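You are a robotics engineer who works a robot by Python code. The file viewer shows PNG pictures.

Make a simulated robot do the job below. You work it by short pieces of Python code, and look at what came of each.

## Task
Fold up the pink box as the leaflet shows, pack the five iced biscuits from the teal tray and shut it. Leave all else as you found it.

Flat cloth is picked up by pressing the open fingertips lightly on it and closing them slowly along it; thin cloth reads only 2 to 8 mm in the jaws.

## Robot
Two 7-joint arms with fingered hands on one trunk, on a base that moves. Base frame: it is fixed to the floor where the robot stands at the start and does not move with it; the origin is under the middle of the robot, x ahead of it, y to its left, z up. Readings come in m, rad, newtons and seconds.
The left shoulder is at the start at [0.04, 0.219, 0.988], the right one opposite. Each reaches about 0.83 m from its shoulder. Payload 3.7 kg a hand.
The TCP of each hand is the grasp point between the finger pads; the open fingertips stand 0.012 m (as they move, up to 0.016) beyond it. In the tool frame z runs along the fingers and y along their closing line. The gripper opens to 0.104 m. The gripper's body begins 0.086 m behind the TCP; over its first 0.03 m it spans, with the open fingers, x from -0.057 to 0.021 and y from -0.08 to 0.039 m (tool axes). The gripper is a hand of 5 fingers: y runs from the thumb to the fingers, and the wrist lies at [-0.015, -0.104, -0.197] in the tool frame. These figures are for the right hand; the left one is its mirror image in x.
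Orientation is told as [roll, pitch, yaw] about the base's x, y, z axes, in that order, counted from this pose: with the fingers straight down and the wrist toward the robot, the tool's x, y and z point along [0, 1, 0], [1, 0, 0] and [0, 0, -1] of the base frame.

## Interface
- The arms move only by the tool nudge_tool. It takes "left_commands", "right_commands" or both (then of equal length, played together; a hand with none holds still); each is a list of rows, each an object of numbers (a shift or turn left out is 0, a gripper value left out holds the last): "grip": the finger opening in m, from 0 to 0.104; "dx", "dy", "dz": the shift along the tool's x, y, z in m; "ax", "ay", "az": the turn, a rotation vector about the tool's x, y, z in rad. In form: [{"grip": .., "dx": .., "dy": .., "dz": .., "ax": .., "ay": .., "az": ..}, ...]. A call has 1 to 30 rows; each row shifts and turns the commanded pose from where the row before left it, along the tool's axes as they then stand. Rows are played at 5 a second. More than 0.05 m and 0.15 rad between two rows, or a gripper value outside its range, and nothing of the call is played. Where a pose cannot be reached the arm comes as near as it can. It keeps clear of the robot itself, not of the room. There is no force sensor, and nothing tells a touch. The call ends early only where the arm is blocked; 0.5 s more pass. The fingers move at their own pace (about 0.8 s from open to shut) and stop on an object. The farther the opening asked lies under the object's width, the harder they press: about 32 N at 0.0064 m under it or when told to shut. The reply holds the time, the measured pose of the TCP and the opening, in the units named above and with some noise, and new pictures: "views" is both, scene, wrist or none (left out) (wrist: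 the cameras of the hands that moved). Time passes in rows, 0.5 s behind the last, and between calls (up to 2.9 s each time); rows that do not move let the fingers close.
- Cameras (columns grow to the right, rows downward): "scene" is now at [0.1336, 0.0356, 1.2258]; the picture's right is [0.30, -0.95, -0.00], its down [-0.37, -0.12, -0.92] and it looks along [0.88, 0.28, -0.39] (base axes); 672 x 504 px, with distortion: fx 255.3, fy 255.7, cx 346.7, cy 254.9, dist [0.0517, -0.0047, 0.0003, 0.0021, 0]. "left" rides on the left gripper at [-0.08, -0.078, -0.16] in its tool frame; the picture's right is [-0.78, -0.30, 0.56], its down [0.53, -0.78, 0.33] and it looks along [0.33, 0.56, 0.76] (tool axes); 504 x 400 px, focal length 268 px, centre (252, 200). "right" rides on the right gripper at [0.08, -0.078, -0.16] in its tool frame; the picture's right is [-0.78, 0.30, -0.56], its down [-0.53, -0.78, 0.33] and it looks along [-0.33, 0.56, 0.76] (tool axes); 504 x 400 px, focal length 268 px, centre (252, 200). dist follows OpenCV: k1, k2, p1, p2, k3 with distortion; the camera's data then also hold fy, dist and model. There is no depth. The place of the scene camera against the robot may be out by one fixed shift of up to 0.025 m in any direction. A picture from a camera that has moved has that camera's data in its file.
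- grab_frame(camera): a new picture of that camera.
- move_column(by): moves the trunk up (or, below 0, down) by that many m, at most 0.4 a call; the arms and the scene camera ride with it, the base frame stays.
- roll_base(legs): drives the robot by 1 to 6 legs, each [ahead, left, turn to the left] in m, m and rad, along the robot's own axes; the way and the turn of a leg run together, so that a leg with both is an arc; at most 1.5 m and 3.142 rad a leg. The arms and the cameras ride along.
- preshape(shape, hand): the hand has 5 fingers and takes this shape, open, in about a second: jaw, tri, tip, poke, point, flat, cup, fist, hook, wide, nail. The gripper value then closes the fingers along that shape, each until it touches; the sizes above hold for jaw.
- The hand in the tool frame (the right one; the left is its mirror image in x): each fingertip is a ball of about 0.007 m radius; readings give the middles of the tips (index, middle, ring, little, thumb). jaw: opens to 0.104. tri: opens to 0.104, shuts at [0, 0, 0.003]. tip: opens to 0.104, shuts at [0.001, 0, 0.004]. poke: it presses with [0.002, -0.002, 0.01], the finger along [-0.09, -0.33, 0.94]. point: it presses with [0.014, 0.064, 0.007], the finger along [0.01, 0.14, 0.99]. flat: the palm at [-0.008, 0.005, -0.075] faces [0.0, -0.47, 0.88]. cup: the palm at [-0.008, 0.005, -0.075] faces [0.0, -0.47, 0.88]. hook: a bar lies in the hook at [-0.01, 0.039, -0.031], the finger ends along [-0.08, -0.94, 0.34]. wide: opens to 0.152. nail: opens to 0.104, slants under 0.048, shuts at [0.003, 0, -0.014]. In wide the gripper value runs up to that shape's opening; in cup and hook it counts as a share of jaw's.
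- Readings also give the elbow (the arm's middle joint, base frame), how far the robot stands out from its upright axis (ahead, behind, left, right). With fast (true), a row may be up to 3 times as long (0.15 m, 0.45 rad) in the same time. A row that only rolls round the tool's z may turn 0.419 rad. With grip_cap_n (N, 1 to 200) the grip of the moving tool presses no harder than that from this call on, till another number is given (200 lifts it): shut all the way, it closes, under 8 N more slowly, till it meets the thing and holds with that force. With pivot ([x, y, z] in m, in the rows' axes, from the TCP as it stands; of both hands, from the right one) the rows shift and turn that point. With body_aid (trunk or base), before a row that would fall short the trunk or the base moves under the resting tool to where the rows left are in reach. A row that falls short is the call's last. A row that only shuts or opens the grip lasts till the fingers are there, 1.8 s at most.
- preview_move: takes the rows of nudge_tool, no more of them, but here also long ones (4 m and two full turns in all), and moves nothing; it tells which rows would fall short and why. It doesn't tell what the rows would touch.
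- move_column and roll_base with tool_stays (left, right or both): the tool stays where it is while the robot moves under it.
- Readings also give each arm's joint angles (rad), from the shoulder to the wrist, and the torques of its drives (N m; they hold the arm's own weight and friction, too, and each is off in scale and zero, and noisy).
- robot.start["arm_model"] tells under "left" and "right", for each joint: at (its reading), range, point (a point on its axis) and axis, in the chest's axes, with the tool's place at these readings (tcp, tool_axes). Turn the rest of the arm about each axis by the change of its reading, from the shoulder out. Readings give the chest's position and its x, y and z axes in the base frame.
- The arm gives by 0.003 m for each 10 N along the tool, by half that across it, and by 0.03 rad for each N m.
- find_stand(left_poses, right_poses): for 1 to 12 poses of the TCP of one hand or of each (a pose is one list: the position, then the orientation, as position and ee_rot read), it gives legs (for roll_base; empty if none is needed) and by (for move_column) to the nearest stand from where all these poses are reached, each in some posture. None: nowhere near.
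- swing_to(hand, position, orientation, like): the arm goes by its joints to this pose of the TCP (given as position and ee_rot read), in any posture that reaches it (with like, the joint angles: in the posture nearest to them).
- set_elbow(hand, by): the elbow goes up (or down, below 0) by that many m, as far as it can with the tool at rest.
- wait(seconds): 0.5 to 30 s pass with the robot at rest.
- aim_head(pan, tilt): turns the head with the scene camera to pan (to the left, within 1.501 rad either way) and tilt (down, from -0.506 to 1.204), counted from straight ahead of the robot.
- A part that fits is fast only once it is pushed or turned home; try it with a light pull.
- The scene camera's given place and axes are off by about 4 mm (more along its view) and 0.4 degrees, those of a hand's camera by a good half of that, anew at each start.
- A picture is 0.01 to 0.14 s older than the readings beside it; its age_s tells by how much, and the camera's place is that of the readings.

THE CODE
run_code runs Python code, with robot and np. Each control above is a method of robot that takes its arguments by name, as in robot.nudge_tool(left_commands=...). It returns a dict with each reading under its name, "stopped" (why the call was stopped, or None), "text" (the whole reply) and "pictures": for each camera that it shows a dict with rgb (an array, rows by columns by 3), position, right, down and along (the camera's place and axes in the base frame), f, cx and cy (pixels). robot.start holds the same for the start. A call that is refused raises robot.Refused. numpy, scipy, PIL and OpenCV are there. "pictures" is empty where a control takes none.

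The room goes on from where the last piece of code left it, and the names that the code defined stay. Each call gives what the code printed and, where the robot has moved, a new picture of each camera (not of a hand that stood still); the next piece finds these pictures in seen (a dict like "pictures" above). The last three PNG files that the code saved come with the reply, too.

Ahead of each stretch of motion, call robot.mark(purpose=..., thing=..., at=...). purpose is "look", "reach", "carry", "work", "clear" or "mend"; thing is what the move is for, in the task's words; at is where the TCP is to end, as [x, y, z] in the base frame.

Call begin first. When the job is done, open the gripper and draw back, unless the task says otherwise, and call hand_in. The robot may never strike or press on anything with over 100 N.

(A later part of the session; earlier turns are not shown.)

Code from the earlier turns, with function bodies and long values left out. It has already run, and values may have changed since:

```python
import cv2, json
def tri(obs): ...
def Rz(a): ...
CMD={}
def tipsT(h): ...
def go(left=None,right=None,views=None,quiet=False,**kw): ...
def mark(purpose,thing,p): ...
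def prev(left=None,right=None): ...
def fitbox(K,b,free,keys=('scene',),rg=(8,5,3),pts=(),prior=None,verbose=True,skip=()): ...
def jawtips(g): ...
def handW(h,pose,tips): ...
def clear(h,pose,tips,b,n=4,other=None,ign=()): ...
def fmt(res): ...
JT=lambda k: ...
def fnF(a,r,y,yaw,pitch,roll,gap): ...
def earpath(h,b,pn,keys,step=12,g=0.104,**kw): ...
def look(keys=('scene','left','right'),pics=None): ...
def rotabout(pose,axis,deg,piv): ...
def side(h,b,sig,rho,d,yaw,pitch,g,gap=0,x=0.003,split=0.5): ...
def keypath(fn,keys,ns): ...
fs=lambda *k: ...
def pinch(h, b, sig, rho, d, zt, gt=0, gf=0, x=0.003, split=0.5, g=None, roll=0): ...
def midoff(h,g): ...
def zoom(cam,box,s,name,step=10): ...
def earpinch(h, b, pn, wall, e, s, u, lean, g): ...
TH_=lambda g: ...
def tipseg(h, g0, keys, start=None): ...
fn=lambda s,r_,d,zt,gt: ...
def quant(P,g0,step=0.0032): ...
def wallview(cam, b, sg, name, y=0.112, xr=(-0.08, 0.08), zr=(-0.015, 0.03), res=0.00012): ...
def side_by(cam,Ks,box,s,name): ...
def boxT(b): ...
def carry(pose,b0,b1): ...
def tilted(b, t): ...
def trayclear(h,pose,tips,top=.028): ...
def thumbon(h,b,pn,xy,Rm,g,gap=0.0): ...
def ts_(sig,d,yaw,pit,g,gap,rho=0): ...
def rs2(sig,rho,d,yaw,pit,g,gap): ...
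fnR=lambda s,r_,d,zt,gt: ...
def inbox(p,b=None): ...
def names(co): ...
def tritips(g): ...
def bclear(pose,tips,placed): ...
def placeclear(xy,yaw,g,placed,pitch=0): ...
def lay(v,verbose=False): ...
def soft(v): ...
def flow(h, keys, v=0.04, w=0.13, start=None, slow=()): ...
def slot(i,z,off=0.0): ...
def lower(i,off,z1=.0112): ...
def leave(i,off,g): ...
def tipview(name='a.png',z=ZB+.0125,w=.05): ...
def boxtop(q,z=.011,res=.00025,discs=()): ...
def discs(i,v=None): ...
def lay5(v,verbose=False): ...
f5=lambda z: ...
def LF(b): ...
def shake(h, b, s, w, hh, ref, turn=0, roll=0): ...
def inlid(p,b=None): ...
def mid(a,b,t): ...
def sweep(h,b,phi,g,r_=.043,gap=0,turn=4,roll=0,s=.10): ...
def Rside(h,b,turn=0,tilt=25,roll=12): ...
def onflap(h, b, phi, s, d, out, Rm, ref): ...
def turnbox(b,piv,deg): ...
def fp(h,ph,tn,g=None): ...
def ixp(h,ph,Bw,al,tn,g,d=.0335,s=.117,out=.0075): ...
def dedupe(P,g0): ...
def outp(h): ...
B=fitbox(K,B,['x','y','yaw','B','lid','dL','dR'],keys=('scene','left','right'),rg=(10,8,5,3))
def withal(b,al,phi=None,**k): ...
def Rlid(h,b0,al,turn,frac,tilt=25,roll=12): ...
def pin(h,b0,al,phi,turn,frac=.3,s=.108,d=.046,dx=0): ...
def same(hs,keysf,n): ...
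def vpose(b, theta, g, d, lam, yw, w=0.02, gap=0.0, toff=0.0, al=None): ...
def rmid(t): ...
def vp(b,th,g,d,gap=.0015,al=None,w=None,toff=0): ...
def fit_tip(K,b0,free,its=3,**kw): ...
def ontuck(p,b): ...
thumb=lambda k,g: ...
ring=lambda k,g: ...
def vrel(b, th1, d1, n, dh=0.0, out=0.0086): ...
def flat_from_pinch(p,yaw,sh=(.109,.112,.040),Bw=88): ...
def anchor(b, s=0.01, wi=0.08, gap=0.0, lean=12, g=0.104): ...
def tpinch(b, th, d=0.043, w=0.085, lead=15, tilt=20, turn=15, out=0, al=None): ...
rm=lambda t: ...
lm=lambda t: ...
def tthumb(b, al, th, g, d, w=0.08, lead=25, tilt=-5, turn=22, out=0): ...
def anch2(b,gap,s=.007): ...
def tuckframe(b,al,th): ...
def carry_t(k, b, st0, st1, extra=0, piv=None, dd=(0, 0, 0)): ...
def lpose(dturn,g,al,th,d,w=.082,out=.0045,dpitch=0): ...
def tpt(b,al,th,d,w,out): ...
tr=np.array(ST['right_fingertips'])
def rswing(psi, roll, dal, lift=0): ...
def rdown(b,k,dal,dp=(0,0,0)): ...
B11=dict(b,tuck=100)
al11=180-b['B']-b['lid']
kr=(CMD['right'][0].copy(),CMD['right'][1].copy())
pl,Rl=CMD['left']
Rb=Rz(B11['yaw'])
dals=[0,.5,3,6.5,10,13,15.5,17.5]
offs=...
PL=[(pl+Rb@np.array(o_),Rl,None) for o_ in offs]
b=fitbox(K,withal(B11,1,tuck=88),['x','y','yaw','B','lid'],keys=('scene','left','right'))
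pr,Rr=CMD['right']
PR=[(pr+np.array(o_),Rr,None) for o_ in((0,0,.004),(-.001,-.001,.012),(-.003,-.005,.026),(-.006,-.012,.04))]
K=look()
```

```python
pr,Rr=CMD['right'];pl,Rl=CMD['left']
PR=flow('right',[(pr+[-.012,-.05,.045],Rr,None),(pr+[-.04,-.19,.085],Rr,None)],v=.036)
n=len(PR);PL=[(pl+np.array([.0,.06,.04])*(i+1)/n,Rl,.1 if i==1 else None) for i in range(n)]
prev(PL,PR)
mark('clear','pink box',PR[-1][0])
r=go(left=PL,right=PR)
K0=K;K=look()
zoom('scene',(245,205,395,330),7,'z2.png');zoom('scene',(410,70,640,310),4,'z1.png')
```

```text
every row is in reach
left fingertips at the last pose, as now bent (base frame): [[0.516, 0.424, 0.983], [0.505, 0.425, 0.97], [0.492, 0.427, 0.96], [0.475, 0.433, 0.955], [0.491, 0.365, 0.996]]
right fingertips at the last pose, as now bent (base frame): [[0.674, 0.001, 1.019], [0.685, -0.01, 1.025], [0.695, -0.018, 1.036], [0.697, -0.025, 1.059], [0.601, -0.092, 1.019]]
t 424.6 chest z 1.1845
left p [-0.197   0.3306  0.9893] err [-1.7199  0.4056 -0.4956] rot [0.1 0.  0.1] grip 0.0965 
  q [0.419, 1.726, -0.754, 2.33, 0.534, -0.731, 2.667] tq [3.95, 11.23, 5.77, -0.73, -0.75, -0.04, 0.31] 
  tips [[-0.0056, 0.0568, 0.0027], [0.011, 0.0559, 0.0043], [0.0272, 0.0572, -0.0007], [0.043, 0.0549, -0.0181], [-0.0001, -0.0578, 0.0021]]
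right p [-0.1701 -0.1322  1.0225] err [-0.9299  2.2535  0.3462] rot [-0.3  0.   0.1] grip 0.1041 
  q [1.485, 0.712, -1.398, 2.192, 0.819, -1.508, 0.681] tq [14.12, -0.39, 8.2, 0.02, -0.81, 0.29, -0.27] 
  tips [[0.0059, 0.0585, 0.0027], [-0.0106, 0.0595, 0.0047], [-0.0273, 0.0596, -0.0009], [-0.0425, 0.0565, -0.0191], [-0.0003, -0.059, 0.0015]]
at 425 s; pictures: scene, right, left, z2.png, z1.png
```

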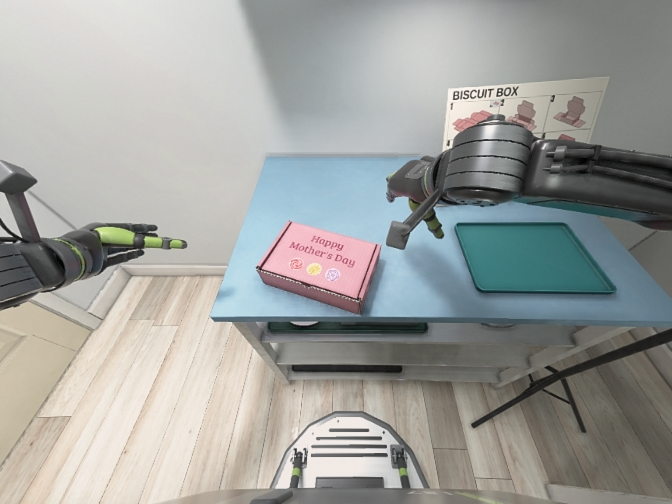

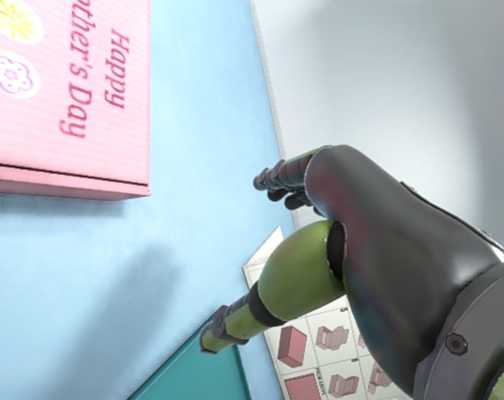

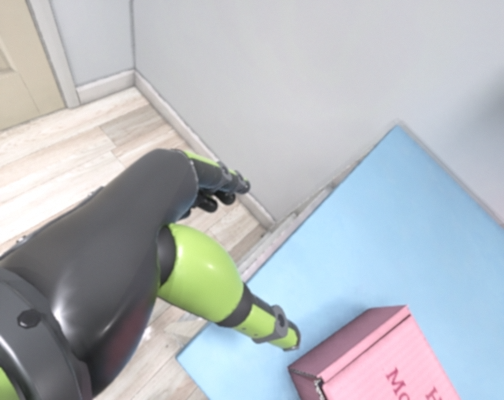

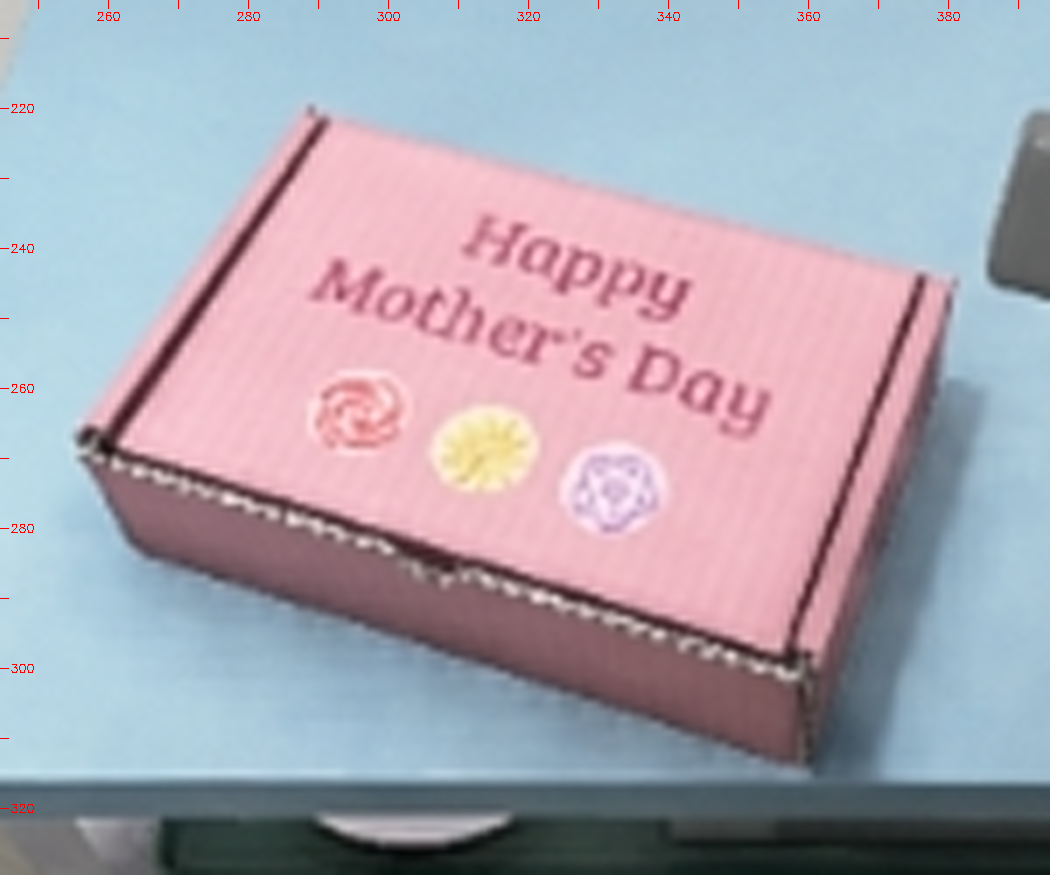

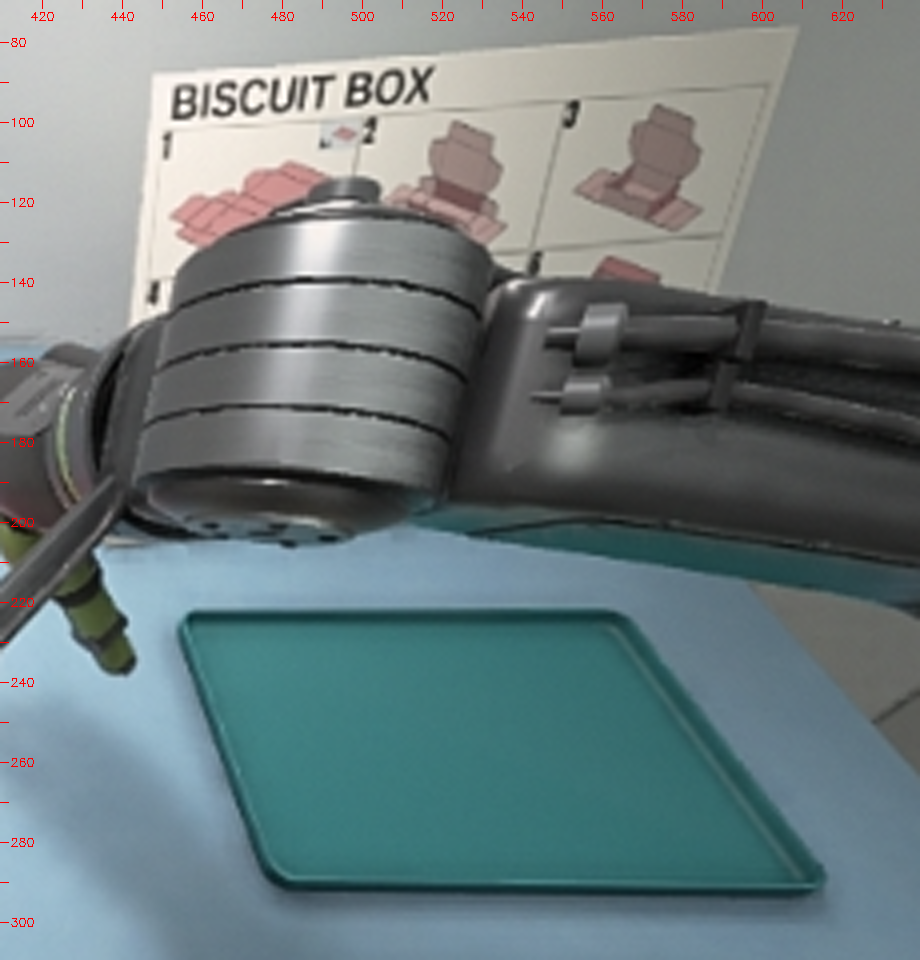

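```python
for nm,a,c in(('lid front-left',(300.5,341.5),(40,78)),('lid back-left',(402.5,273),(227.5,146)),('wall top front',(301,332.5),(49.5,62))):
    t=tri([(K0['left'],a),(K0['right'],c)]);p=t[0] if isinstance(t,tuple) else t
    print(nm,inbox(np.array(p),B).round(4))
K1=K;robot.wait(seconds=6);K=look()
d=np.abs(cv2.GaussianBlur(K['scene']['rgb'].astype(np.float32),(0,0),1)-cv2.GaussianBlur(K1['scene']['rgb'].astype(np.float32),(0,0),1))[215:320,250:385]
print('change over the box: mean %.1f max %.1f'%(d.mean(),d.max()))
zoom('scene',(245,205,395,330),7,'z2.png')
```

```text
lid front-left [-0.0722  0.1094  0.0594]
lid back-left [0.0795 0.111  0.0642]
wall top front [-0.0706  0.117   0.0652]
change over the box: mean 1.7 max 25.6
at 431 s; pictures: scene, z2.png
```

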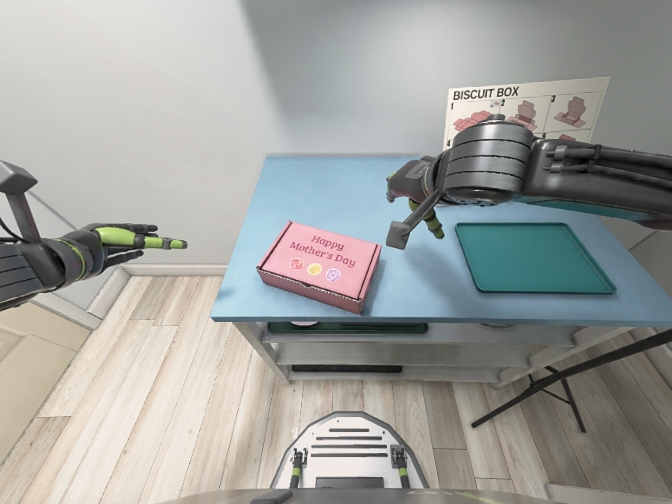

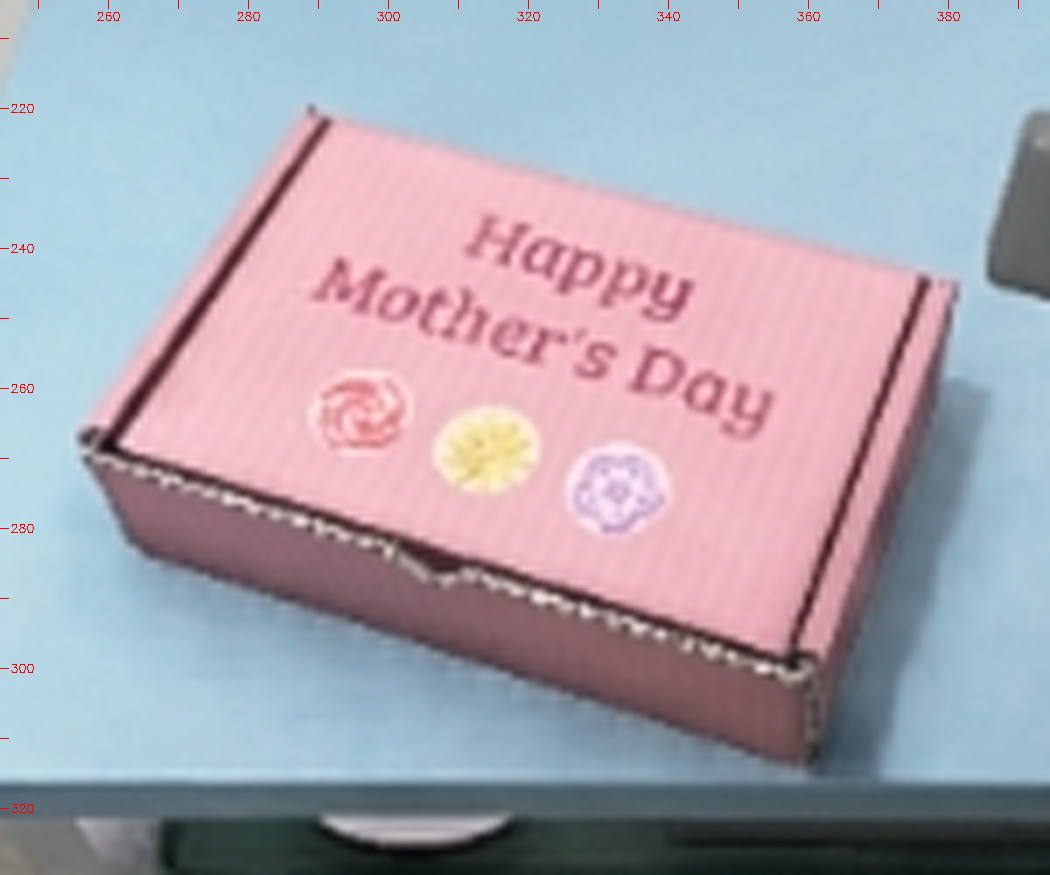

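Request:
hand_in()

```text
Handed in.
```

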